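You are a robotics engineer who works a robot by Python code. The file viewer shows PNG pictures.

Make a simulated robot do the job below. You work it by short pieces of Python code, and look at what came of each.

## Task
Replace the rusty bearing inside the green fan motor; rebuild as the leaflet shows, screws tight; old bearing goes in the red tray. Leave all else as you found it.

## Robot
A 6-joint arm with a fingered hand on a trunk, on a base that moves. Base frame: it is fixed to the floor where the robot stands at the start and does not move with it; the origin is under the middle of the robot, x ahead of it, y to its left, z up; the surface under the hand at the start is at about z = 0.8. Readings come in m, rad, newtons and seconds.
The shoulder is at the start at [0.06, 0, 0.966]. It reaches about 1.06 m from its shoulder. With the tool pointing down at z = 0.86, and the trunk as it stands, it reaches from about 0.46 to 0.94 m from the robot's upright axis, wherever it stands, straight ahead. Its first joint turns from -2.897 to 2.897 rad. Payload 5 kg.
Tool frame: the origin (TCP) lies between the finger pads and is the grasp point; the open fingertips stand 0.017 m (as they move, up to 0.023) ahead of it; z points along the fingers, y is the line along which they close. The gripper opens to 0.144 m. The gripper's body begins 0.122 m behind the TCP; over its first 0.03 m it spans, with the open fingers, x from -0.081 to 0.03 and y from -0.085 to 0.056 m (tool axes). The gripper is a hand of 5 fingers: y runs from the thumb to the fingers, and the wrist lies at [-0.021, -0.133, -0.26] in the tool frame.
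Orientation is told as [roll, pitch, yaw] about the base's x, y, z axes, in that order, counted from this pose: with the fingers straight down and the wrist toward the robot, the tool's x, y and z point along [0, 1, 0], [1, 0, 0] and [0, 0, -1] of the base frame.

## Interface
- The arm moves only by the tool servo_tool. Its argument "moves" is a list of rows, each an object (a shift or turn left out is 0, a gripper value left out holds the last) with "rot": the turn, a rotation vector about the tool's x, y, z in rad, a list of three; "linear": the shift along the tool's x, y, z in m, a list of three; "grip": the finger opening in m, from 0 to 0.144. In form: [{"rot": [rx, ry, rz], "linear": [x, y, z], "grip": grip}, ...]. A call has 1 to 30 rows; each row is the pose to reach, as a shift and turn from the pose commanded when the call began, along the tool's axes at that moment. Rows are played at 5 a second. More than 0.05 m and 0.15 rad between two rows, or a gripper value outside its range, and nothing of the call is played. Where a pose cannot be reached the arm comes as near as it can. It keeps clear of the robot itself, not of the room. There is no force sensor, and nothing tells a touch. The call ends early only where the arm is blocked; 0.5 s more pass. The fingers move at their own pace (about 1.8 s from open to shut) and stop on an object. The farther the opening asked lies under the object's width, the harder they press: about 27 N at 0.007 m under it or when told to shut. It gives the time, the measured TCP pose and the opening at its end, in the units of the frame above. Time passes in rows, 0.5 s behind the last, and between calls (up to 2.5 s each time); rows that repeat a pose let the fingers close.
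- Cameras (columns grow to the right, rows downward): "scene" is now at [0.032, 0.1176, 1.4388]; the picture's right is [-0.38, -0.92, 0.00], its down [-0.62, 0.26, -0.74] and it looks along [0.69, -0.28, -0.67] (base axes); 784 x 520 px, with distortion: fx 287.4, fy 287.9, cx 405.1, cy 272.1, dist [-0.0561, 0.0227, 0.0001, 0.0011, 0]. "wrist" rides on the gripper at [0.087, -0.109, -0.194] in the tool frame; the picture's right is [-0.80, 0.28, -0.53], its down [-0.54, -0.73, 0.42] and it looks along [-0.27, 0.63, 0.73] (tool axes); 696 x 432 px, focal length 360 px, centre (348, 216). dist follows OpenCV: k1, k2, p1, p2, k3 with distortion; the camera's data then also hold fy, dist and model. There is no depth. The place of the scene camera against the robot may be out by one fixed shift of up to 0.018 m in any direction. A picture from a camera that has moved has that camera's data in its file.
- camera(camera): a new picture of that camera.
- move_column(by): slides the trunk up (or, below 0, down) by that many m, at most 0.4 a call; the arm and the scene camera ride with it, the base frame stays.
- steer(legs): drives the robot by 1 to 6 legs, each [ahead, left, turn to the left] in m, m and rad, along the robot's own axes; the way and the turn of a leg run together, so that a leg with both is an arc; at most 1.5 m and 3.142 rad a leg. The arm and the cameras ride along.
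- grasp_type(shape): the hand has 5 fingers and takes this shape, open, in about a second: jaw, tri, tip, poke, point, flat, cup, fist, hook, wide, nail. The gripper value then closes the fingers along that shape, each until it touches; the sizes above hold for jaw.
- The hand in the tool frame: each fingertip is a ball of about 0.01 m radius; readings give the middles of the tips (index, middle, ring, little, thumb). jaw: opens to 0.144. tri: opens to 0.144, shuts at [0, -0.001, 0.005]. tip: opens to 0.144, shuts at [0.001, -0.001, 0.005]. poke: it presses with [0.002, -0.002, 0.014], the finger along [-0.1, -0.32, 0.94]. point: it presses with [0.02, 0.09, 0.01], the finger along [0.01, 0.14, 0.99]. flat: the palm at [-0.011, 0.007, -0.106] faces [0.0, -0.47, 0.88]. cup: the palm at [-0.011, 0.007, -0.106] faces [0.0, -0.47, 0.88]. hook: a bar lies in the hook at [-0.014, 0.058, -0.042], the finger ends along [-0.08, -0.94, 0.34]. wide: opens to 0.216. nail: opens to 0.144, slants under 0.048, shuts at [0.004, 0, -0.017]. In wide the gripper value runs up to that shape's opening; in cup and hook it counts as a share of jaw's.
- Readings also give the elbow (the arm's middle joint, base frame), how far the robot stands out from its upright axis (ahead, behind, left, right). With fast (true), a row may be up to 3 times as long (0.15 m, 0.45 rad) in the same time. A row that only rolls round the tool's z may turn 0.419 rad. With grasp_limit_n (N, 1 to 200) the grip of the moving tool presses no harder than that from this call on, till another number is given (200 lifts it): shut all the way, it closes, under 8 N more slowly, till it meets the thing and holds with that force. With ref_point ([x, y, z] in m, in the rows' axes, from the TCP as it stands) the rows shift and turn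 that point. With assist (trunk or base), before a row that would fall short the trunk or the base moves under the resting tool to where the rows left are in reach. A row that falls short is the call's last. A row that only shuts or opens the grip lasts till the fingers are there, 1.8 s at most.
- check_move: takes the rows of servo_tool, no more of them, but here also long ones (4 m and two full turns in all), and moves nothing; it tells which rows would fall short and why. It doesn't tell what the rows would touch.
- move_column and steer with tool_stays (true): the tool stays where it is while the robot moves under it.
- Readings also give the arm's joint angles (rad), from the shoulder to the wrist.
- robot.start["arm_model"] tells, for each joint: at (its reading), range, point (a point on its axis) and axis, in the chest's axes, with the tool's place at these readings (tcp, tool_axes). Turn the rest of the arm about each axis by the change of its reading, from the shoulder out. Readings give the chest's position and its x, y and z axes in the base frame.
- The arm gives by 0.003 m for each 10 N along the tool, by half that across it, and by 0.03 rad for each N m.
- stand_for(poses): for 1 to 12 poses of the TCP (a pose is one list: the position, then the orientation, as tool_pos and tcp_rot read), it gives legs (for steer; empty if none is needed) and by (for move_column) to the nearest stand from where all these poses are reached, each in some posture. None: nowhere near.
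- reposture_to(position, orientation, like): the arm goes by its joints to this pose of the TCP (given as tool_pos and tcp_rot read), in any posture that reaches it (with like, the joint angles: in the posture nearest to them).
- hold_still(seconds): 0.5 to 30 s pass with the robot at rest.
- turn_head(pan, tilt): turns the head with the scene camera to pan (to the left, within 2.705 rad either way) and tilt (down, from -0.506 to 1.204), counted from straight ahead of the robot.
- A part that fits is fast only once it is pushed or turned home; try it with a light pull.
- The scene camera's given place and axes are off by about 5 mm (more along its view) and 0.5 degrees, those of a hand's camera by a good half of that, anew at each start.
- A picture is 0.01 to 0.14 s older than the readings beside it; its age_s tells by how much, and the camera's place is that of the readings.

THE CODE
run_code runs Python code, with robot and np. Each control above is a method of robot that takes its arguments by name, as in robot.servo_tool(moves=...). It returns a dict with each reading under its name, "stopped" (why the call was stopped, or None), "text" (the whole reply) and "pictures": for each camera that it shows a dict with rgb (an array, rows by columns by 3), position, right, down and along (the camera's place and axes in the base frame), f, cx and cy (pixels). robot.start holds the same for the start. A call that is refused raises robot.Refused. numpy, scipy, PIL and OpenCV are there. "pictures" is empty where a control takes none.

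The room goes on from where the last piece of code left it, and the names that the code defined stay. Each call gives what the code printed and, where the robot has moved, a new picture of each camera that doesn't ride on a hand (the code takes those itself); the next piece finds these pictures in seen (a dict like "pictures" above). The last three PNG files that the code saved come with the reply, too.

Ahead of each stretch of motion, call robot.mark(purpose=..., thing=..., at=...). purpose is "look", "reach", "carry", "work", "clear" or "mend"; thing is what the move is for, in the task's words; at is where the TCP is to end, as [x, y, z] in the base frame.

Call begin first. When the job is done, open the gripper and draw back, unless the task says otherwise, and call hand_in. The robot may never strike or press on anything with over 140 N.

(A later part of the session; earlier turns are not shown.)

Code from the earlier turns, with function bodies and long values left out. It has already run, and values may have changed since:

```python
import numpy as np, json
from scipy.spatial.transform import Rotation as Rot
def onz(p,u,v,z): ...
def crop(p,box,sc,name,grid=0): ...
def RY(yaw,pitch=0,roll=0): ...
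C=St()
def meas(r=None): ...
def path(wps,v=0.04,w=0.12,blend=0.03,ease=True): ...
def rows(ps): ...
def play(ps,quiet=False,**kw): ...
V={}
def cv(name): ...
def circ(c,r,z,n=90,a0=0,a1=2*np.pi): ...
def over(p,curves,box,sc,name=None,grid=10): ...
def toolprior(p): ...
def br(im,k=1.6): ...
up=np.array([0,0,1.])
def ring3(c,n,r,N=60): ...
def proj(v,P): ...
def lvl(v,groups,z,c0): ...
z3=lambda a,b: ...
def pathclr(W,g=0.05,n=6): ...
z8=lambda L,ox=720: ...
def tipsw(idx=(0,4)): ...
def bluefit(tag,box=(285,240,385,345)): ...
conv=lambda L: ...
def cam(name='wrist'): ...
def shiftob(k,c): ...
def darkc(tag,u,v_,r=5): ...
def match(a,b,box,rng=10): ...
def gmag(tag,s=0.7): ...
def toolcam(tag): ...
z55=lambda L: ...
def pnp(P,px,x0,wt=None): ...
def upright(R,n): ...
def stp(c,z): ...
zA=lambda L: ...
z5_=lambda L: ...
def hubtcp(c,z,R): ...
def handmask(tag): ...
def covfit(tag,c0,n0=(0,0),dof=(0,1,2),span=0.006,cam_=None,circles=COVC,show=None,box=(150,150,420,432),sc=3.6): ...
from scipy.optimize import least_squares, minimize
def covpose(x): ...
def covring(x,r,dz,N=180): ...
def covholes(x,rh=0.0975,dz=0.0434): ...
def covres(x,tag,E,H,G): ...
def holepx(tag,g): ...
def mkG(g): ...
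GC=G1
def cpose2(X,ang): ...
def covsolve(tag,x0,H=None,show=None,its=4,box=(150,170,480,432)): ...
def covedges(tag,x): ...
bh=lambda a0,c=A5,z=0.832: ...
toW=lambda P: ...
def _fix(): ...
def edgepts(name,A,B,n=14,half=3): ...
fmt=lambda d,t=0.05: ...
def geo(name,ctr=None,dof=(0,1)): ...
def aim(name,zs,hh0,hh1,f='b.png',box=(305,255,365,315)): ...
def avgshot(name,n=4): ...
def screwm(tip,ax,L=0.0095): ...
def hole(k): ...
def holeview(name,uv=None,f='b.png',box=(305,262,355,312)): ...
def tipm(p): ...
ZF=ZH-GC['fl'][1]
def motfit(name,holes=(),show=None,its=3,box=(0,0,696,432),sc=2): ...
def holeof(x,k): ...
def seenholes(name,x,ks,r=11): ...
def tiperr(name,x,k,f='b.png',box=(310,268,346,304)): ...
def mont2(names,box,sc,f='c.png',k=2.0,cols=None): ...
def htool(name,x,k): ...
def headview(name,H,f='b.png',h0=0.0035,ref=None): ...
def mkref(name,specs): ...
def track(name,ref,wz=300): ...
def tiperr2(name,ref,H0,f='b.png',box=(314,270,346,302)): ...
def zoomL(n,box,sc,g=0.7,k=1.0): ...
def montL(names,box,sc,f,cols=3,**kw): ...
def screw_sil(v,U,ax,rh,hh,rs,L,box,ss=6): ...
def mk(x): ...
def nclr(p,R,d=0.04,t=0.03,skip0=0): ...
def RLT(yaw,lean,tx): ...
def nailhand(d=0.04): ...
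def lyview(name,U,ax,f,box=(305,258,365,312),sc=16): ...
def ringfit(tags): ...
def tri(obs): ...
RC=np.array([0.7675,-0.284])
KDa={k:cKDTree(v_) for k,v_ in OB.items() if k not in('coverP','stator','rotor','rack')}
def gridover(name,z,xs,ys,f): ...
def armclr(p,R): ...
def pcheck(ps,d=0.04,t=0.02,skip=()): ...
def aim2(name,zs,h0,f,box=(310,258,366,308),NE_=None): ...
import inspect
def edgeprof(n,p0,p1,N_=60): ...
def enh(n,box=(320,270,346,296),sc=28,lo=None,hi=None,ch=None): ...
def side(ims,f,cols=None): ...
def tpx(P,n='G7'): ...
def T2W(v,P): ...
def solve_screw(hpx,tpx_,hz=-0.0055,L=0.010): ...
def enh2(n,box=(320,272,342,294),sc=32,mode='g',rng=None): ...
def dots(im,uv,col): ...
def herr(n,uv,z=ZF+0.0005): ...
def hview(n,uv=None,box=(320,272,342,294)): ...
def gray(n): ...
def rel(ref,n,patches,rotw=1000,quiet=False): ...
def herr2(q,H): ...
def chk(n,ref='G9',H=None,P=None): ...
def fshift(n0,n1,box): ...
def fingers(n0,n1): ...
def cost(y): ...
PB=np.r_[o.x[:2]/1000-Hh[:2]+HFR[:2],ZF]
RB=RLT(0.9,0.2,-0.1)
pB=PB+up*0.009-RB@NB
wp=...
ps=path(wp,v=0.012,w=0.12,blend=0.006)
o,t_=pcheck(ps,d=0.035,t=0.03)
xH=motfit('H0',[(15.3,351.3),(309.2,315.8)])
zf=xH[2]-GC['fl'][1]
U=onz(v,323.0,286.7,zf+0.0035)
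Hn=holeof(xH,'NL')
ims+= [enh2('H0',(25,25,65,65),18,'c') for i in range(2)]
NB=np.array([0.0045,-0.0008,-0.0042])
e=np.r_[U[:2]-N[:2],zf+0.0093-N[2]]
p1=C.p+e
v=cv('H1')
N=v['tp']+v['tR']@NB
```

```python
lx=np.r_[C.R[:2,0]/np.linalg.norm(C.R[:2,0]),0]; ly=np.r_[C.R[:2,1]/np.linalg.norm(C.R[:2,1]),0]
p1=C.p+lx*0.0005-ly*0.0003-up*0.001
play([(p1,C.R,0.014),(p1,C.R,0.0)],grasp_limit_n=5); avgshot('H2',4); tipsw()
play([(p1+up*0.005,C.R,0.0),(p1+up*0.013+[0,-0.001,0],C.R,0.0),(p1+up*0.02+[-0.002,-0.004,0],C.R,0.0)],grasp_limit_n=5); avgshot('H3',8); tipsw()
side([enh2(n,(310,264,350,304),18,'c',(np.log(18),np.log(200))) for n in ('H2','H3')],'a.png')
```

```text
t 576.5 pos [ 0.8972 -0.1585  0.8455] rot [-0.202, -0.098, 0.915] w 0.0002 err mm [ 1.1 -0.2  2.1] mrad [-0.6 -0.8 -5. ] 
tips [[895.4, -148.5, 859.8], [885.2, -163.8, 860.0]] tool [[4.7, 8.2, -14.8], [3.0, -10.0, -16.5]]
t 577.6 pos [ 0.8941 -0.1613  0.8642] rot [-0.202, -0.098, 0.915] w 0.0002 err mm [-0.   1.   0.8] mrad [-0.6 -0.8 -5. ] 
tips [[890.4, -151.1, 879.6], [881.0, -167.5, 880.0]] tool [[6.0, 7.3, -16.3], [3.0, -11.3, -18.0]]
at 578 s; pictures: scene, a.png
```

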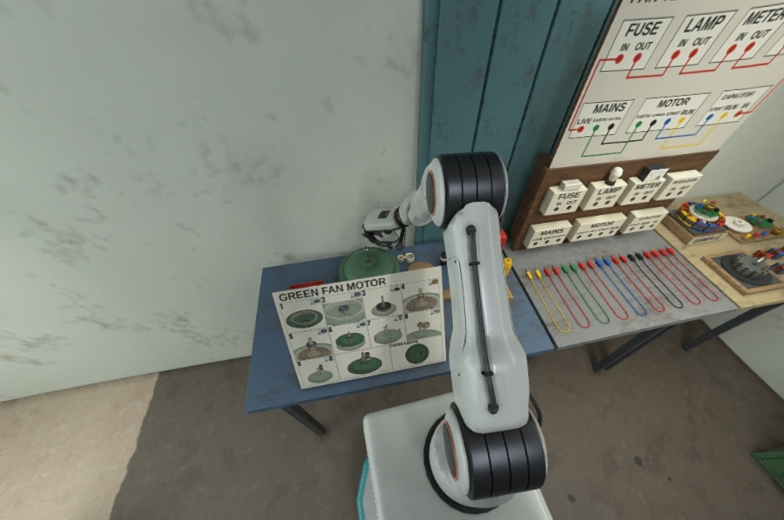

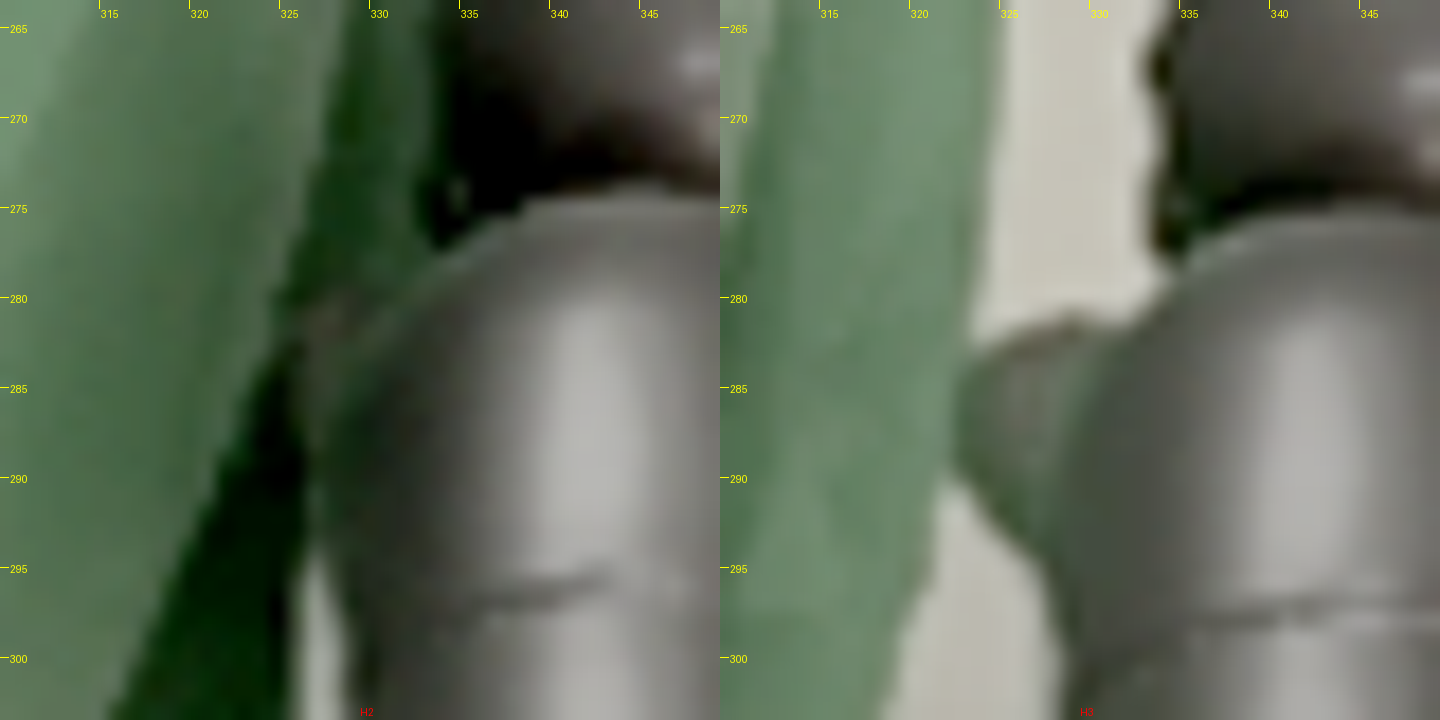

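```python
Rg=KDa['ring'].data; rr=np.linalg.norm(Rg[:,:2]-np.array(RC)[:2],axis=1); print('ring r',rr.min(),rr.max(),Rg[:,2].max())
v=cv('G8'); print('ring',[np.linalg.norm(onz(v,*uv,0.822)[:2]-np.array(RC)[:2]).round(4) for uv in ((185,297),(262,370),(184,358),(207,380))], 'A',onz(v,135,426,0.826))
for hd in ((0.7362,-0.2905),(0.7595,-0.252),(0.752,-0.258),(0.772,-0.252)):
  for yaw in (-2.2,-2.48,-2.7):
    row=[]
    for lean in (-0.45,-0.62):
        R=RLT(yaw,lean,0); p=np.r_[hd,0.8266]-R@np.array([0.0045,-0.0015,-0.007]); c=nclr(p,R,0.036,0.02); a=armclr(p,R)
        row.append(str({k:int(x[0]*1000) for k,x in c.items()})+' arm %d'%(min(a.values())*1000))
    print(hd,yaw,' | '.join(row))
```

```text
ring r 0.01599999999999994 0.050000000000000044 0.822
ring [0.05, 0.0503, 0.0136, 0.0123] A [ 0.7365 -0.2918  0.826 ]
(0.7362, -0.2905) -2.2 {'ring': 2, 'table': 32} arm 28 | {'ring': 2, 'table': 21} arm -2
(0.7362, -0.2905) -2.48 {'ring': 3, 'table': 32} arm 55 | {'ring': 2, 'table': 21} arm 31
(0.7362, -0.2905) -2.7 {'ring': 3, 'table': 32} arm 69 | {'shaft': 12, 'ring': 2, 'table': 21} arm 49
(0.7595, -0.252) -2.2 {'dome': 1, 'ring': 2, 'table': 32} arm 39 | {'dome': -2, 'ring': 2, 'table': 21} arm 10
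(0.7595, -0.252) -2.48 {'shaft': 19, 'dome': 2, 'ring': 3, 'table': 32} arm 60 | {'dome': -1, 'ring': 2, 'table': 21} arm 37
(0.7595, -0.252) -2.7 {'shaft': 4, 'dome': 5, 'ring': 2, 'table': 32} arm 69 | {'shaft': -8, 'dome': -3, 'ring': 2, 'table': 21} arm 49
(0.752, -0.258) -2.2 {'dome': 5, 'ring': 2, 'table': 32} arm 36 | {'dome': 2, 'ring': 2, 'table': 21} arm 8
(0.752, -0.258) -2.48 {'dome': 6, 'ring': 3, 'table': 32} arm 59 | {'dome': 2, 'ring': 2, 'table': 21} arm 35
(0.752, -0.258) -2.7 {'shaft': 8, 'dome': 10, 'ring': 3, 'table': 32} arm 69 | {'shaft': -3, 'dome': 0, 'ring': 2, 'table': 21} arm 49
(0.772, -0.252) -2.2 {'dome': 1, 'ring': 3, 'table': 32} arm 45 | {'dome': -1, 'ring': 2, 'table': 21} arm 16
(0.772, -0.252) -2.48 {'shaft': 11, 'dome': 2, 'ring': 3, 'table': 32} arm 64 | {'shaft': 11, 'dome': -2, 'ring': 2, 'table': 21} arm 41
(0.772, -0.252) -2.7 {'shaft': 2, 'dome': 3, 'ring': 3, 'table': 32} arm 67 | {'shaft': -16, 'dome': -3, 'ring': 2, 'table': 21} arm 50
at 578 s; pictures: none, as the robot has not moved
```

```python
RCc=np.array(RC)[:2]
for ang in (-0.9,-0.5,-0.1,0.3):
  hd=RCc+0.034*np.array([np.cos(ang),np.sin(ang)])
  for yaw in (0.5,0.7,0.9):
    R=RLT(yaw,-0.62,0); p=np.r_[hd,0.8266]-R@np.array([0.0045,-0.0015,-0.007]); c=nclr(p,R,0.036,0.025); a=armclr(p,R)
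    ok=robot.check_move(moves=rows([(p,R,0.016)]))['text'].split('\n')[0][:40]
    print(ang,hd.round(3),yaw,{k:int(x[0]*1000) for k,x in c.items()},'arm',min(a,key=a.get),min(a.values()),ok)
```

```text
-0.9 [ 0.789 -0.311] 0.5 {'red': -17, 'cap': -9, 'ring': 2, 'table': 21} arm red -0.03 every row is in reach
-0.9 [ 0.789 -0.311] 0.7 {'wall': 21, 'cap': 1, 'ring': 2, 'table': 21} arm red -0.011 every row is in reach
-0.9 [ 0.789 -0.311] 0.9 {'wall': 12, 'cap': 8, 'ring': 2, 'table': 21} arm red -0.005 every row is in reach
-0.5 [ 0.797 -0.3  ] 0.5 {'red': -8, 'cap': 1, 'ring': 2, 'holder': 22, 'table': 21} arm red -0.025 every row is in reach
-0.5 [ 0.797 -0.3  ] 0.7 {'wall': 13, 'cap': 11, 'ring': 2, 'holder': 20, 'table': 21} arm red -0.008 every row is in reach
-0.5 [ 0.797 -0.3  ] 0.9 {'wall': 4, 'cap': 9, 'ring': 2, 'holder': 20, 'table': 21} arm red -0.001 every row is in reach
-0.1 [ 0.801 -0.287] 0.5 {'red': -4, 'wall': 22, 'cap': 12, 'ring': 2, 'holder': 12, 'table': 21} arm red -0.023 every row is in reach
-0.1 [ 0.801 -0.287] 0.7 {'wall': 9, 'cap': 15, 'ring': 2, 'holder': 11, 'table': 21} arm red -0.005 every row is in reach
-0.1 [ 0.801 -0.287] 0.9 {'wall': 1, 'cap': 12, 'ring': 2, 'holder': 11, 'table': 21} arm red 0.006 every row is in reach
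0.3 [ 0.8   -0.274] 0.5 {'red': -6, 'wall': 24, 'cap': 17, 'ring': 2, 'holder': 8, 'table': 21} arm red -0.022 every row is in reach
0.3 [ 0.8   -0.274] 0.7 {'wall': 11, 'cap': 22, 'ring': 2, 'holder': 8, 'table': 21} arm red -0.001 every row is in reach
0.3 [ 0.8   -0.274] 0.9 {'wall': 3, 'cap': 20, 'ring': 2, 'holder': 10, 'table': 21} arm red 0.014 every row is in reach
at 578 s; pictures: scene
```

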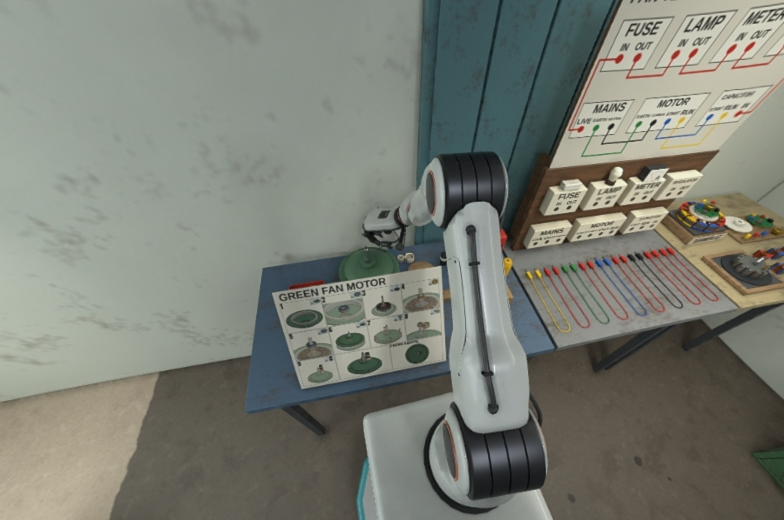

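```python
def fullclr(p,R,d=0.036,skip=('ring',)):
    c={k:x[0] for k,x in nclr(p,R,d,1).items() if k not in skip}; c.update({'arm_'+k:x for k,x in armclr(p,R).items()})
    Q,r=nailhand(d); W=p+Q@R.T; c['ringf']=float((KDa['ring'].query(W[2:])[0]-r[2:]).min())
    return c
res=[]
for ang in np.arange(-3.14,3.1,0.4):
  hd=RCc+0.033*np.array([np.cos(ang),np.sin(ang)])
  for yaw in np.arange(-4.0,1.15,0.2):
    R=RLT(yaw,-0.58,0); dx=R[:2,0]/np.linalg.norm(R[:2,0]); tp_=hd+dx*0.012; rt=np.linalg.norm(tp_-RCc)
    if not 0.019<rt<0.043 or np.linalg.norm(hd-[0.7365,-0.291])<0.025: continue
    p=np.r_[hd,0.8266]-R@np.array([0.0045,-0.0015,-0.007]); c=fullclr(p,R); k=min(c,key=c.get); res.append((round(c[k],3),k,round(ang,1),hd.round(3).tolist(),round(yaw,1)))
res.sort(reverse=True)
for r_ in res[:28]: print(r_)
```

```text
(0.008, 'ringf', 2.5, [0.742, -0.263], -2.4)
(0.008, 'ringf', 2.5, [0.742, -0.263], -2.6)
(0.008, 'ringf', 0.5, [0.797, -0.269], 0.8)
(0.008, 'ringf', -1.5, [0.769, -0.317], -0.6)
(0.008, 'ringf', -1.5, [0.769, -0.317], -0.8)
(0.008, 'ringf', -1.9, [0.756, -0.315], -0.4)
(0.008, 'ringf', -1.9, [0.756, -0.315], -0.6)
(0.008, 'ringf', -1.9, [0.756, -0.315], -0.8)
(0.008, 'ringf', -1.9, [0.756, -0.315], -2.2)
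(0.008, 'holder', 0.9, [0.789, -0.259], 0.8)
(0.008, 'cap', -1.5, [0.769, -0.317], -0.4)
(0.008, 'arm_leaf', 2.5, [0.742, -0.263], -2.2)
(0.007, 'cap', -1.1, [0.781, -0.314], -0.6)
(0.007, 'cap', -1.1, [0.781, -0.314], -0.8)
(0.006, 'wall', 0.1, [0.8, -0.282], 0.8)
(0.006, 'ringf', 1.3, [0.778, -0.253], 0.8)
(0.006, 'ringf', -1.9, [0.756, -0.315], -2.4)
(0.006, 'holder', 0.5, [0.797, -0.269], 1.0)
(0.005, 'cap', -0.7, [0.792, -0.306], 1.0)
(0.005, 'cap', -0.7, [0.792, -0.306], -0.6)
(0.004, 'yel', -1.9, [0.756, -0.315], -0.2)
(0.004, 'arm_red', -0.3, [0.799, -0.295], 0.8)
(0.003, 'ringf', 2.5, [0.742, -0.263], 0.0)
(0.003, 'ringf', 2.5, [0.742, -0.263], -0.2)
(0.003, 'ringf', 2.5, [0.742, -0.263], -0.4)
(0.003, 'ringf', 2.1, [0.752, -0.255], -0.2)
(0.003, 'ringf', 2.1, [0.752, -0.255], -0.4)
(0.003, 'ringf', 1.7, [0.765, -0.251], 1.0)
at 578 s; pictures: none, as the robot has not moved
```

```python
Rl=RLT(-0.65,0.15,-0.08); dirB=np.r_[RY(-0.65)[:2,0],0]; S0=np.array([0.767,-0.322,0.822])
BB=np.array([0.0066,-0.0018,0.0075]); pl=S0-Rl@BB
wp=[(np.array([0.85,-0.205,0.864]),RLT(0.75,0.2,-0.1),0),(np.array([0.80,-0.275,0.85]),RLT(0.0,0.17,-0.09),0),(pl+up*0.014,Rl,0),(pl+up*0.004,Rl,0)]
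ps=path(wp,v=0.014,w=0.11,blend=0.008); o,t_=pcheck(ps,d=0.02,t=0.03)
if min([x[0] for k,x in o.items()]+[1])>0.007 and 'every row' in t_:
    robot.mark(purpose='mend',thing='toppled screw, to lay it on the wooden ring',at=pl.tolist())
    play(ps,grasp_limit_n=5); avgshot('H4',6); tipsw()
    side([enh2(n,(310,264,350,304),18,'c',(np.log(18),np.log(200))) for n in ('H3','H4')],'a.png'); br(crop(V['H4'],(0,0,696,432),2,None,50),1.3).save('b.png')
```

```text
19 {'wall': (0.018, [0.889, -0.167, 0.863]), 'dome': (0.02, [0.889, -0.167, 0.863]), 'leaf': (0.011, [0.787, -0.294, 0.848]), 'arm_leaf': (0.017, [0.765, -0.327, 0.835]), 'ring': (0.018, [0.765, -0.327, 0.835])} would fall short: row 11, 12, 13, 14, 15, 16, 17, 18, 19 (row 11: joint 6 at its end (1 is at the shoulder); short by 0.013 m and 0.122 rad; another posture of the arm reaches the last pose; with assist the robot looks for a place from which the rows are in reach)
at 578 s; pictures: scene
```

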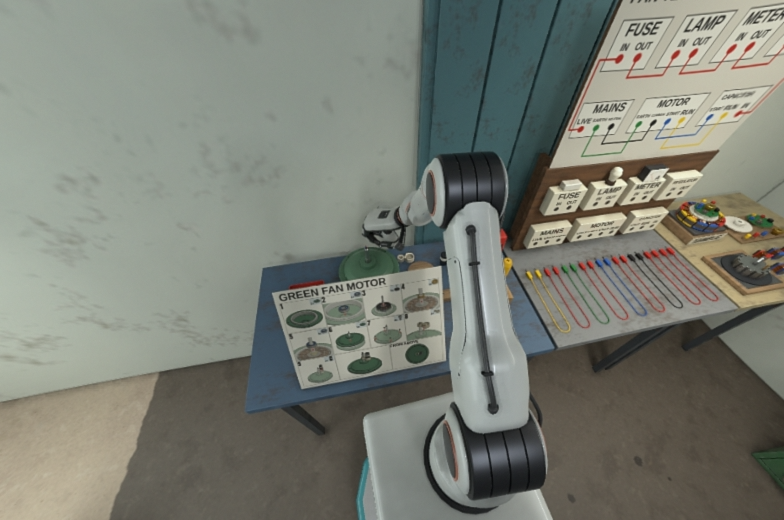

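```python
am=robot.start['arm_model']; print([j['range'] for j in am['joints']] if 'joints' in am else am); print(C.last['joint angles'])
def trywp(wp,**kw):
    ps=path(wp,v=0.014,w=0.11,blend=0.008); return ps,robot.check_move(moves=rows(ps[:30]))['text'].split('\n')[0][:150]
for yaw,lean,tx in ((-0.65,0.15,0.1),(-0.65,0.0,0.0),(-0.65,0.0,0.15),(-0.65,-0.2,0.0),(-0.65,0.15,0.2)):
    Rl=RLT(yaw,lean,tx); pl=S0-Rl@BB
    wp=[(np.array([0.85,-0.205,0.864]),RLT(0.75,0.2,-0.05),0),(np.array([0.80,-0.275,0.85]),RLT(0.0,(lean+.1)/2,tx),0),(pl+up*0.014,Rl,0),(pl+up*0.004,Rl,0)]
    print(yaw,lean,tx,trywp(wp)[1])
for yaw in (-0.4,-0.65,-0.85):
  for tx in (0,0.1):
    R=RLT(yaw,-0.58,tx); p=np.array([0.771,-0.317,0.8266])-R@np.array([0.0045,-0.0015,-0.007]); c=fullclr(p,R); k=min(c,key=c.get); print(yaw,tx,k,round(c[k],3),robot.check_move(moves=rows([(p,R,0.016)]))['text'].split('\n')[0][:150])
```

```text
{'at': [0.82729, -0.36128, 0.0, 2.26212, 0.3454, 1.01753, -1.41616], 'range': [[-2.86234, 2.86234], [-1.46608, 2.05949], [0.0, 0.0], [0.03491, 2.56563], [-2.86234, 2.86234], [-2.86234, 2.86234], [-3.00197, 3.00197]], 'point': [[0.0599, 0.0, -0.1714], [0.0599, 0.0, 0.0002], [0.0345, 0.0276, 0.0995], [0.0, 0.0651, 0.345], [0.0927, -0.0357, 0.3395], [0.2713, -0.23, 0.2491], [0.3135, -0.23, 0.1932]], 'axis': [[0.0001, 0.0, -1.0], [0.7361, 0.6769, 0.0001], [0.0, 0.0, 0.0], [0.7361, 0.6769, 0.0001], [0.6404, -0.6964, -0.3239], [0.9843, 0.1333, 0.1155], [0.6018, -0.0001, -0.7986]], 'slides': [False, False, False, False, False, False, False], 'tcp': [0.4047, -0.2087, -0.0111], 'tool_axes': [[0.0001, 1.0, 0.0], [1.0, -0.0001, 0.0], [0.0, 0.0, -1.0]]}
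[0.113, 0.822, 0.0, 1.574, 1.155, 0.627, -2.363]
-0.65 0.15 0.1 would fall short: row 12, 13, 14, 15 (row 12: the arm can't take that pose from this posture; short by 0.003 m and 0.035 rad; another posture of the a
-0.65 0.0 0.0 would fall short: row 14, 15, 16, 17, 18, 19, 20 (row 14: joint 4, 6 at its end (1 is at the shoulder); short by 0.004 m and 0.07 rad; another posture
-0.65 0.0 0.15 every row is in reach
-0.65 -0.2 0.0 would fall short: row 17, 18, 19, 20 (row 17: joint 4 at its end (1 is at the shoulder); short by 0.004 m and 0.07 rad; another posture of the arm rea
-0.65 0.15 0.2 every row is in reach
-0.4 0 cap 0.006 every row is in reach
-0.4 0.1 cap 0.001 every row is in reach
-0.65 0 ringf 0.008 every row is in reach
-0.65 0.1 cap 0.007 every row is in reach
-0.85 0 leaf 0.004 every row is in reach
-0.85 0.1 cap 0.006 every row is in reach
at 578 s; pictures: scene
```

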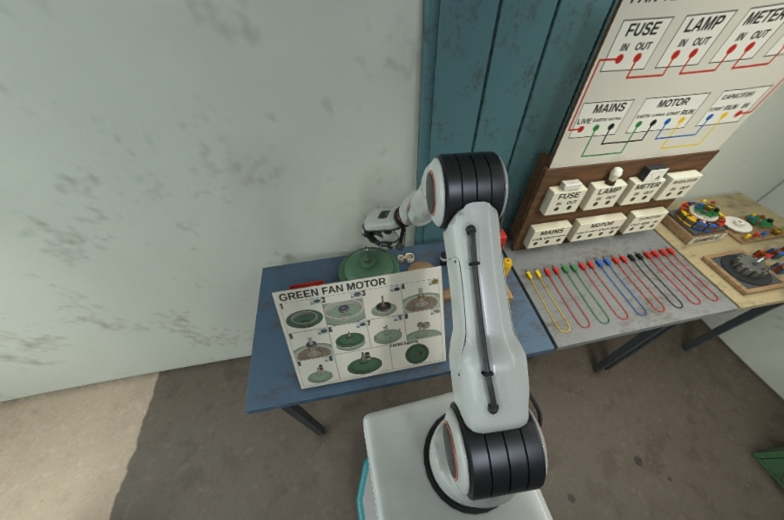

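```python
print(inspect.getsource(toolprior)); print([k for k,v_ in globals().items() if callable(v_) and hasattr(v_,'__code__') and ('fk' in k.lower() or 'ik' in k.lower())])
AMa=np.array(am['at']); AMp=np.array(am['point']); AMx=np.array(am['axis']); AMr=np.array(am['range'])
def FKq(q):
    Rm=np.eye(3); t=np.zeros(3)
    for i in (0,1,3,4,5,6):
        Ri=Rot.from_rotvec(AMx[i]/np.linalg.norm(AMx[i])*(q[i]-AMa[i])).as_matrix(); t=t+Rm@(AMp[i]-Ri@AMp[i]); Rm=Rm@Ri
    cp=np.array(C.last['chest position']); cR=np.array(C.last['chest axes']).T
    return cp+cR@(t+Rm@np.array(am['tcp'])), cR@Rm@np.array(am['tool_axes']).T
print(FKq(C.last['joint angles'])[0],meas()[0],Rot.from_matrix(FKq(C.last['joint angles'])[1]@meas()[1].T).magnitude())
IDX=[0,1,3,4,5,6]
def IKq(p,R,q0):
    def f(y):
        q=np.zeros(7); q[IDX]=y; a,b=FKq(q); return np.r_[(a-p)*3,Rot.from_matrix(b@R.T).as_rotvec()]
    o=least_squares(f,np.array(q0)[IDX],method='lm'); q=np.zeros(7); q[IDX]=o.x; return q
def jtraj(ps,q0=None,show=True):
    q=np.array(C.last['joint angles'] if q0 is None else q0); Q=[q]
    for p,R,g in ps: q=IKq(p,R,q); Q.append(q)
    Q=np.array(Q)
    if show: print('end',Q[-1].round(2),'min|q5| %.2f'%np.abs(Q[:,5]).min(),'max step',np.abs(np.diff(Q,axis=0)).max(0).round(2),'q4 range',Q[:,4].min().round(2),Q[:,4].max().round(2),'q6 range',Q[:,6].min().round(2),Q[:,6].max().round(2))
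    return Q
for yaw,lean,tx in ((-0.65,0.0,0.15),(-0.65,-0.3,0.1),(-0.65,-0.45,0.05),(-0.4,-0.2,0.1)):
    Rl=RLT(yaw,lean,tx); pl=S0-Rl@BB; Rg_=RLT(yaw,-0.58,0.03); pg=np.array([0.771,-0.317,0.8266])-Rg_@np.array([0.0045,-0.0015,-0.007])
    wp=[(np.array([0.85,-0.205,0.864]),RLT(0.75,0.1,-0.0),0),(np.array([0.80,-0.275,0.85]),RLT(0.0,lean*.8,tx),0),(pl+up*0.014,Rl,0),(pl+up*0.004,Rl,0),(pg,Rg_,0)]
    print(yaw,lean,tx); jtraj(path(wp,v=0.014,w=0.11,blend=0.008))
```

```text
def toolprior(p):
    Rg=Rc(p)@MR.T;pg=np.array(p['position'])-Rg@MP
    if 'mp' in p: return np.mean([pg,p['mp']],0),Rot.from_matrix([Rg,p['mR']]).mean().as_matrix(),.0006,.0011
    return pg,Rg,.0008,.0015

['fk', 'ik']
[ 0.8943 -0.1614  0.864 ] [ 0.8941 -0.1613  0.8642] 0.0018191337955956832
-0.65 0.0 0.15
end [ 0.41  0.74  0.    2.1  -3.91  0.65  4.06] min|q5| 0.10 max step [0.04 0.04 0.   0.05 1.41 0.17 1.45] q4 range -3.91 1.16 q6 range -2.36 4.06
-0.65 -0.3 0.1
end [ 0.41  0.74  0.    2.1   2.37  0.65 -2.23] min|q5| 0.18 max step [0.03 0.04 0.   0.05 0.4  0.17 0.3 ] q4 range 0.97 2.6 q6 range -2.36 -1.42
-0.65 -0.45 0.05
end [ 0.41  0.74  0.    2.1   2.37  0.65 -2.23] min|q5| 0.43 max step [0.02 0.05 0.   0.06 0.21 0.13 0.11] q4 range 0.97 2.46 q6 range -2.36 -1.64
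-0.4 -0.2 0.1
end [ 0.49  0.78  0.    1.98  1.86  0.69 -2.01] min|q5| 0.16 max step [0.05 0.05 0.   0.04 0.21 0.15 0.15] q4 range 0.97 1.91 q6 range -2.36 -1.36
at 578 s; pictures: none, as the robot has not moved
```

```python
Rl=RLT(0.8,0.2,-0.08); dirB=np.r_[RY(0.8)[:2,0],0]; S0=np.array([0.8005,-0.2725,0.822]); pl=S0-Rl@BB
wp=[(np.array([0.855,-0.20,0.862]),RLT(0.86,0.2,-0.09),0),(pl+[0.01,0.012,0.016],Rl,0),(pl+up*0.004,Rl,0)]
ps=path(wp,v=0.016,w=0.11,blend=0.008); o,t_=pcheck(ps,d=0.02,t=0.03); jtraj(ps)
if min([x[0] for k,x in o.items()]+[1])>0.007 and 'every row' in t_:
    robot.mark(purpose='mend',thing='toppled screw, to lay it on the wooden ring',at=pl.tolist())
    play(ps,grasp_limit_n=5); avgshot('H4',6); tipsw()
    side([enh2(n,(310,264,350,304),18,'c',(np.log(18),np.log(200))) for n in ('H3','H4')],'a.png'); br(crop(V['H4'],(0,0,696,432),2,None,50),1.3).save('b.png')
```

```text
11 {'wall': (0.018, [0.889, -0.167, 0.863]), 'dome': (0.019, [0.878, -0.178, 0.863]), 'ring': (0.018, [0.805, -0.275, 0.835]), 'holder': (0.029, [0.805, -0.275, 0.835])} every row is in reach
end [ 0.32  0.74  0.    1.84  1.33  0.66 -2.7 ] min|q5| 0.62 max step [0.02 0.02 0.   0.04 0.03 0.01 0.04] q4 range 1.16 1.33 q6 range -2.7 -2.36
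t 580.3 pos [ 0.8058 -0.2761  0.8371] rot [-0.195, -0.074, 0.814] w 0.0002 err mm [ 0.9 -1.   2.3] mrad [ 0.6  7.1 -1.5] 
tips [[803.5, -265.4, 852.4], [792.5, -280.8, 853.3]] tool [[6.0, 7.3, -16.3], [3.0, -11.3, -18.0]]
at 580 s; pictures: scene, a.png, b.png
```

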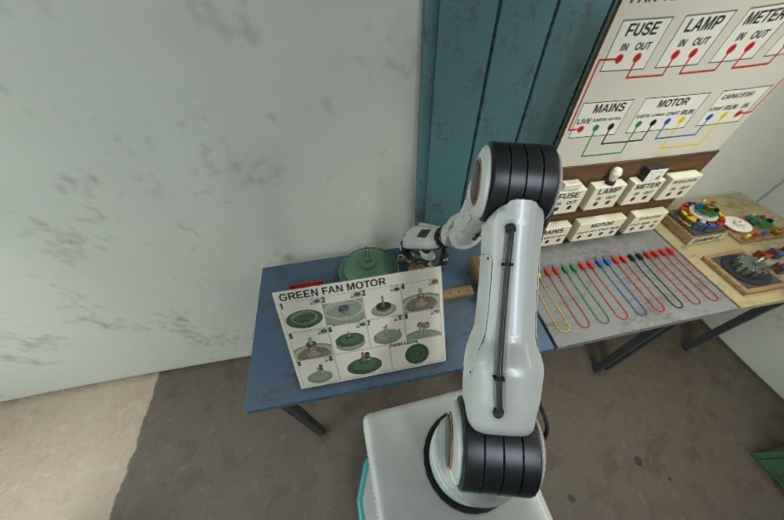

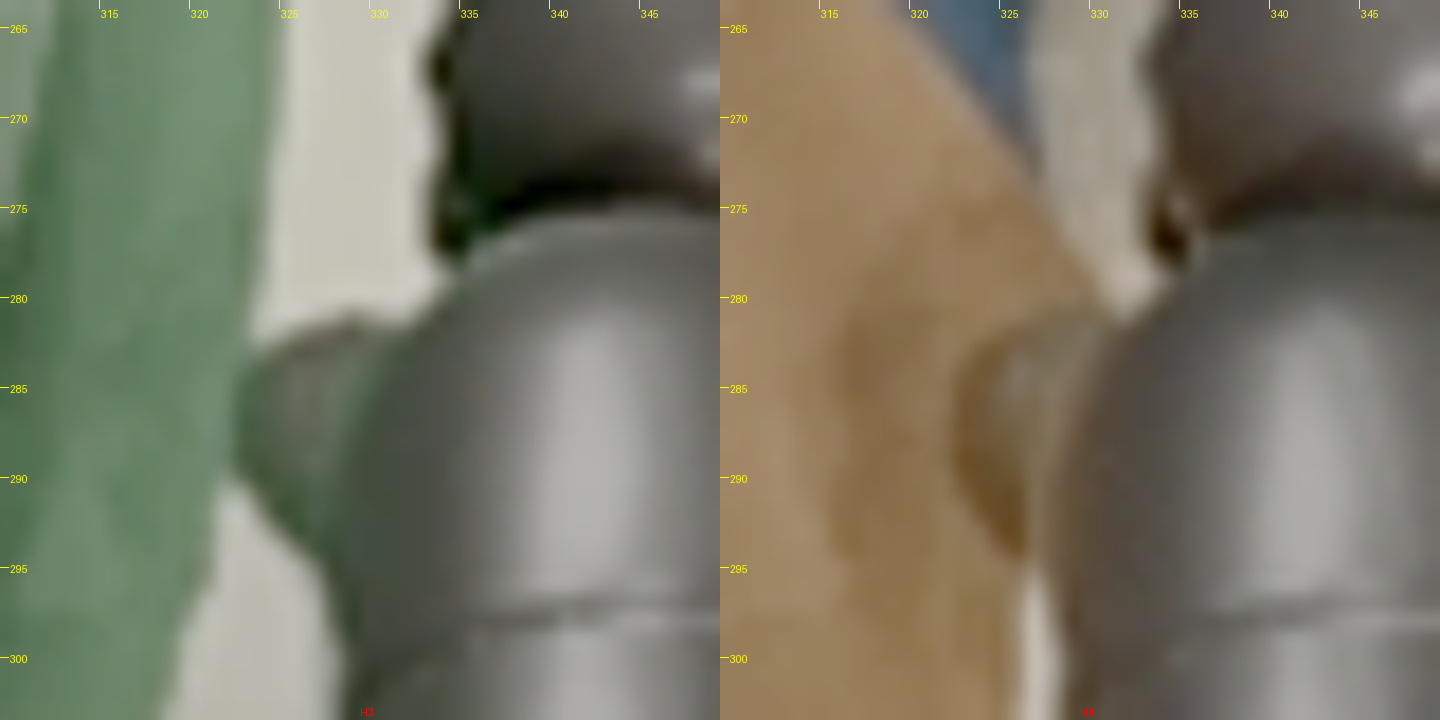

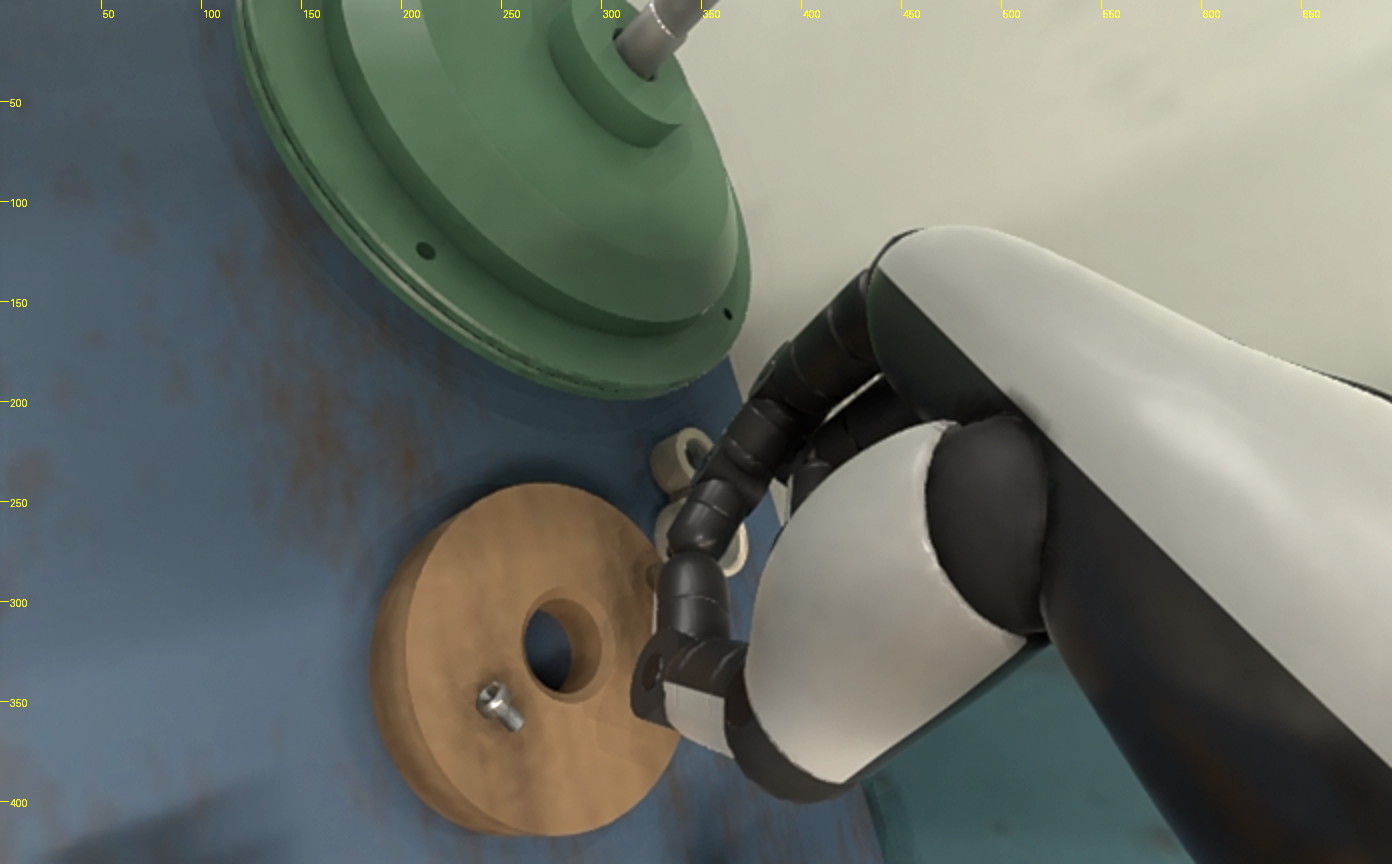

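```python
v=cv('H4'); N=v['tp']+v['tR']@NB; print(N); dz=N[2]-0.822
p0=C.p.copy(); P_=lambda s,h:p0+dirB*s/1000+up*(h/1000-dz)
robot.mark(purpose='mend',thing='toppled screw, laying it flat on the ring',at=P_(16,5.5).tolist())
play([(P_(0,13),C.R,0),(P_(1,10.5),C.R,0),(P_(3,9.5),C.R,0),(P_(6,9.5),C.R,0),(P_(9,8.8),C.R,0),(P_(12,7.6),C.R,0),(P_(14.5,6.2),C.R,0),(P_(16,5),C.R,0)],grasp_limit_n=5); avgshot('H5',4); tipsw()
play([(C.p,C.R,0.016)],grasp_limit_n=5); avgshot('H6',4)
side([enh2(n,(310,255,370,315),12,'c',(np.log(18),np.log(200))) for n in ('H5','H6')],'a.png')
```

```text
[ 0.8009 -0.2729  0.8398]
t 582.4 pos [ 0.7954 -0.2644  0.8274] rot [-0.198, -0.077, 0.813] w 0.0002 err mm [ 2.  -0.5  5.4] mrad [ 0.8  2.9 -2.7] 
tips [[793.1, -254.6, 842.8], [782.0, -269.1, 843.5]] tool [[5.3, 6.7, -16.3], [3.0, -11.3, -18.0]]
t 583.9 pos [ 0.7923 -0.2648  0.824 ] rot [-0.196, -0.074, 0.814] w 0.0164 err mm [-1.1 -0.9  2. ] mrad [-0.   6.4 -1.6]
at 584 s; pictures: scene, a.png
```

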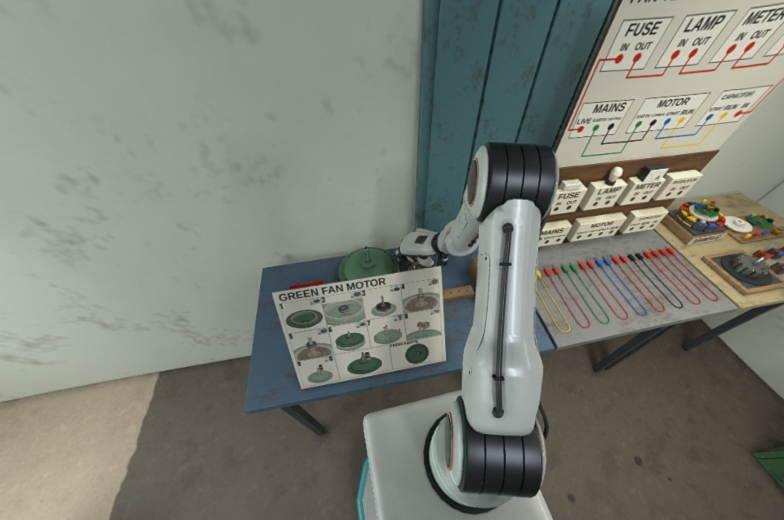

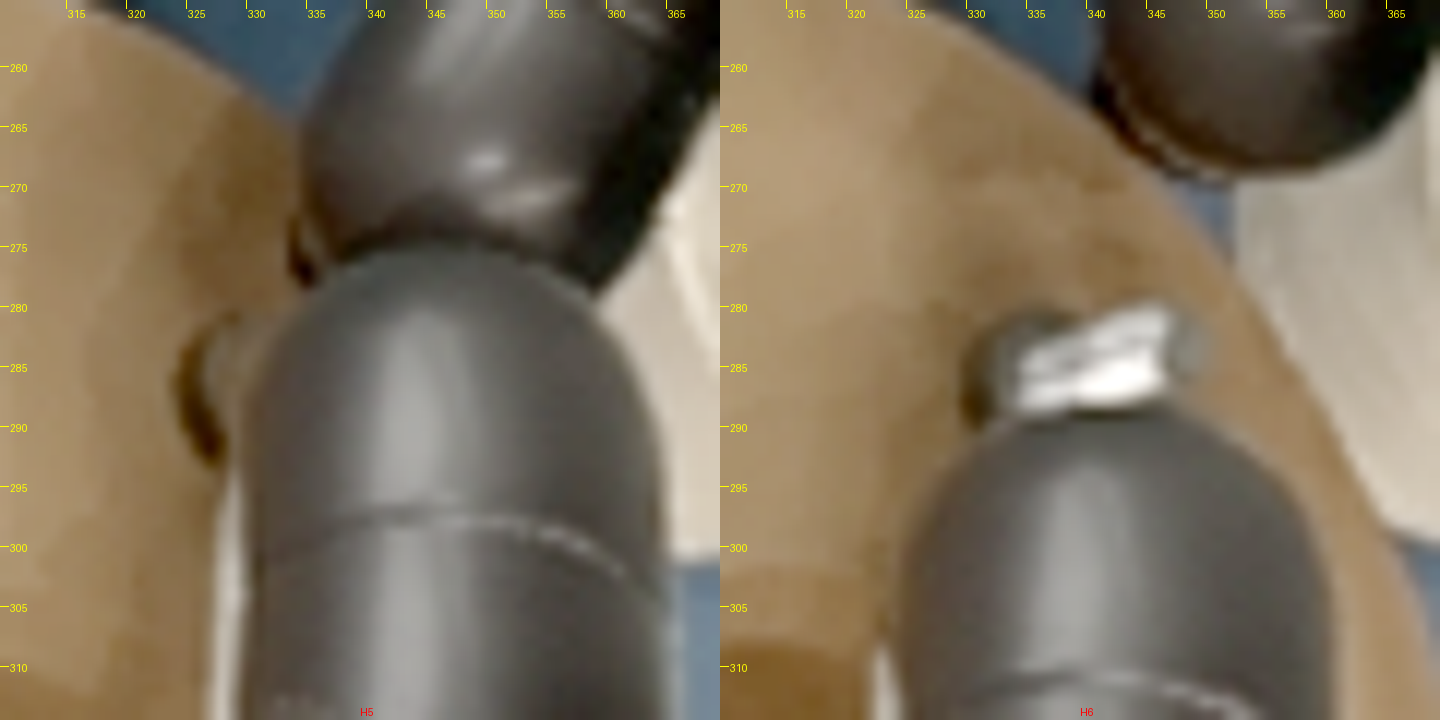

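```python
v=cv('H6'); U=onz(v,346.6,283.0,0.822+0.0134); U2=onz(v,336.2,286.2,0.8256); print(U,U2, v['tR'].T@(U-v['tp'])*1000)
Ub=np.r_[(U[:2]+U2[:2])/2,0.822]; off=C.p-v['tp']; print('cmd-true',off*1000)
TP=np.array([0.0042,-0.0012,-0.0085])   # where the shank's tip sits in the pinch
R1=RLT(0.8,-0.25,-0.06); p1=Ub+up*0.0131-R1@TP+off
ps=path([(C.p+up*0.003,C.R,0.016),(p1,R1,0.014)],v=0.004,w=0.12,blend=0.002); o,t_=pcheck(ps,d=0.035,t=0.02)
play(ps,grasp_limit_n=5); avgshot('H7',4)
v=cv('H7'); T=v['tp']+v['tR']@TP; print(T-Ub)
br(over(v,[circ(T[:2],.0046,.8256,24),circ(T[:2],.0025,.8354,16)],(310,258,366,308),16,None,5),1.5).save('a.png')
```

```text
[ 0.787  -0.2625  0.8354] [ 0.7873 -0.2622  0.8256] [  2.4139  -1.0297 -12.8808]
cmd-true [ 1.5736  0.5095 -1.3175]
6 {'ring': (0.007, [0.793, -0.264, 0.824]), 'red': (0.019, [0.791, -0.262, 0.825])} every row is in reach
t 585.6 pos [ 0.7922 -0.2614  0.8262] rot [0.257, -0.056, 0.785] w 0.0146 err mm [0.9 0.6 1.6] mrad [3.1 6.1 0.2] 
[0.0021 0.0006 0.0134]
at 586 s; pictures: scene, a.png
```

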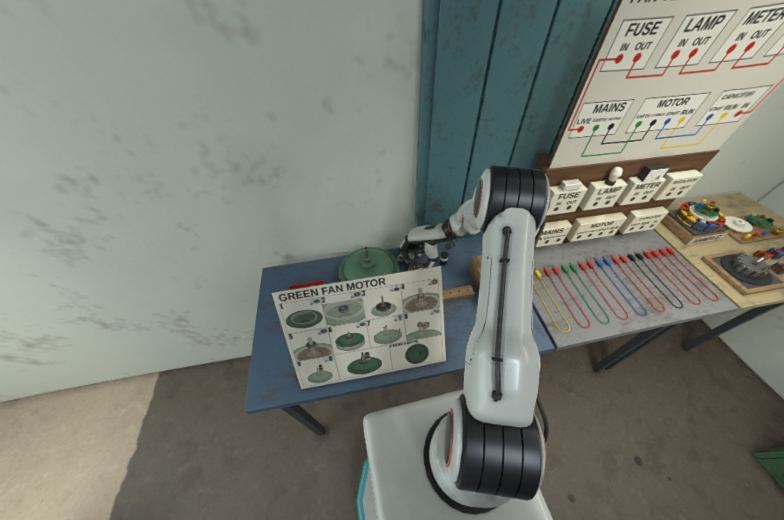

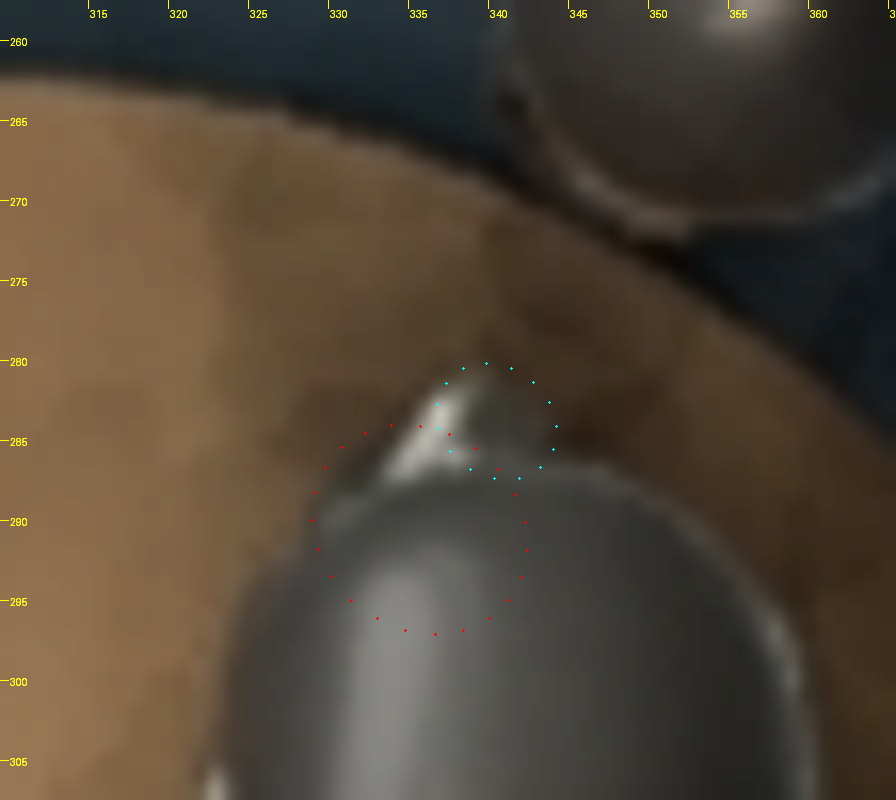

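```python
Tc=C.p+C.R@TP
for yaw in (0.8,0.95):
  for tx in (-0.06,0.1):
    row=[]
    for lean in (0.2,0.3,0.4,0.5):
      for sh in (0,0.012):
        R=RLT(yaw,lean,tx); p=Tc+np.array([0.5,-0.87,0])*sh-R@TP; c=fullclr(p,R,0.02); c.pop('ringf'); k=min(c,key=c.get); row.append('%.1f/%d %s %d'%(lean,sh*1000,k,c[k]*1000))
    print(yaw,tx,row)
```

```text
0.8 -0.06 ['0.2/0 dome 27', '0.2/12 holder 27', '0.3/0 dome 25', '0.3/12 holder 28', '0.4/0 arm_leaf 14', '0.4/12 arm_leaf 24', '0.5/0 arm_leaf -8', '0.5/12 arm_leaf 2']
0.8 0.1 ['0.2/0 dome 22', '0.2/12 holder 25', '0.3/0 dome 20', '0.3/12 holder 26', '0.4/0 dome 19', '0.4/12 holder 26', '0.5/0 leaf 6', '0.5/12 arm_leaf 10']
0.95 -0.06 ['0.2/0 dome 26', '0.2/12 holder 28', '0.3/0 dome 24', '0.3/12 holder 29', '0.4/0 dome 23', '0.4/12 holder 29', '0.5/0 arm_leaf 13', '0.5/12 arm_leaf 24']
0.95 0.1 ['0.2/0 dome 21', '0.2/12 holder 27', '0.3/0 dome 19', '0.3/12 holder 27', '0.4/0 dome 18', '0.4/12 dome 26', '0.5/0 arm_leaf 9', '0.5/12 arm_leaf 16']
at 586 s; pictures: none, as the robot has not moved
```

```python
play([(C.p,C.R,0.0)],grasp_limit_n=5); avgshot('H8',3)
R2=RLT(0.85,0.4,-0.03); T2=Tc+up*0.003+np.array([0.002,-0.002,0])
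ps=[(Tc+up*0.003-C.R@TP,C.R,0)]
for s in np.linspace(0,1,7)[1:]:
    R=RLT(0.8+0.05*s,-0.25+0.65*s,-0.06+0.03*s); ps.append((Tc+up*0.003+np.array([0.002,-0.002,0])*s-R@TP,R,0))
o,t_=pcheck(ps,d=0.02,t=0.025); assert 'every row' in t_
play(ps,grasp_limit_n=5); avgshot('H9',4); tipsw()
side([enh2(n,(305,258,365,318),12,'c',(np.log(18),np.log(200))) for n in ('H8','H9')],'a.png')
```

```text
t 586.9 pos [ 0.7924 -0.2613  0.8262] rot [0.255, -0.056, 0.785] w 0.0002 err mm [1.1 0.7 1.6] mrad [1.7 4.7 0.1] 
7 {'red': (0.021, [0.791, -0.262, 0.828]), 'ring': (0.012, [0.796, -0.267, 0.83]), 'arm_leaf': (0.023, [0.797, -0.267, 0.831])} would fall short: row 7 (row 7: joint 6 at its end (1 is at the shoulder); short by 0.0 m and 0.052 rad; another posture of the arm reaches the last pose; with assist the robot looks for a place from which the rows are in reach)
Traceback (most recent call last):
  File "code433", line 6, in <module>
    o,t_=pcheck(ps,d=0.02,t=0.025); assert 'every row' in t_
                                           ^^^^^^^^^^^^^^^^^
AssertionError
at 587 s; pictures: scene
```

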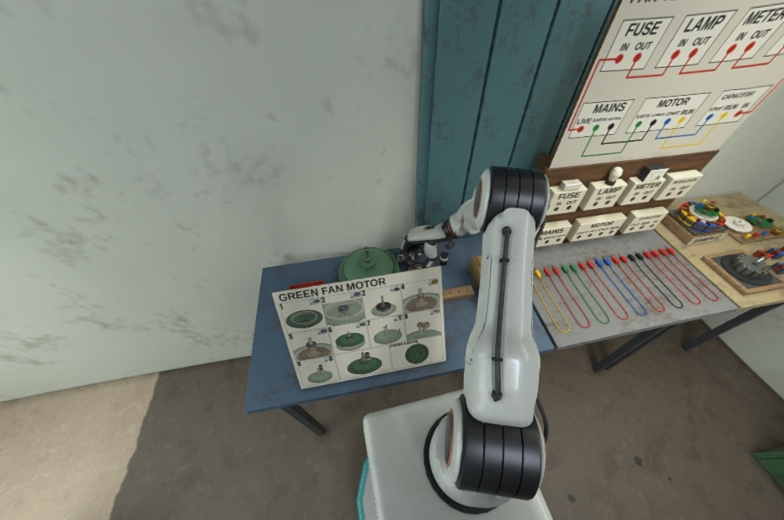

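```python
ps=[(Tc+up*0.003-C.R@TP,C.R,0)]
for s in np.linspace(0,1,7)[1:]:
    R=RLT(0.8,-0.25+0.62*s,-0.06+0.06*s); ps.append((Tc+up*0.003+np.array([0.002,-0.002,0])*s-R@TP,R,0))
o,t_=pcheck(ps,d=0.02,t=0.025); jtraj(ps); assert 'every row' in t_
play(ps,grasp_limit_n=5); avgshot('H9',4); tipsw()
side([enh2(n,(305,258,365,318),12,'c',(np.log(18),np.log(200))) for n in ('H8','H9')],'a.png')
```

```text
7 {'red': (0.021, [0.791, -0.262, 0.828]), 'ring': (0.012, [0.795, -0.266, 0.829])} every row is in reach
end [ 0.23  0.68  0.    1.97  1.81  0.47 -3.11] min|q5| 0.47 max step [0.03 0.06 0.   0.09 0.32 0.13 0.33] q4 range 0.71 1.81 q6 range -3.11 -2.1
t 588.9 pos [ 0.7965 -0.2676  0.8325] rot [-0.352, 0.013, 0.8] w 0.0002 err mm [-0.1  0.3  2.1] mrad [ 3.2 22.  -0.1] 
tips [[794.4, -254.8, 843.9], [782.6, -269.0, 848.7]] tool [[5.8, 7.6, -14.4], [2.9, -10.9, -18.2]]
at 589 s; pictures: scene, a.png
```

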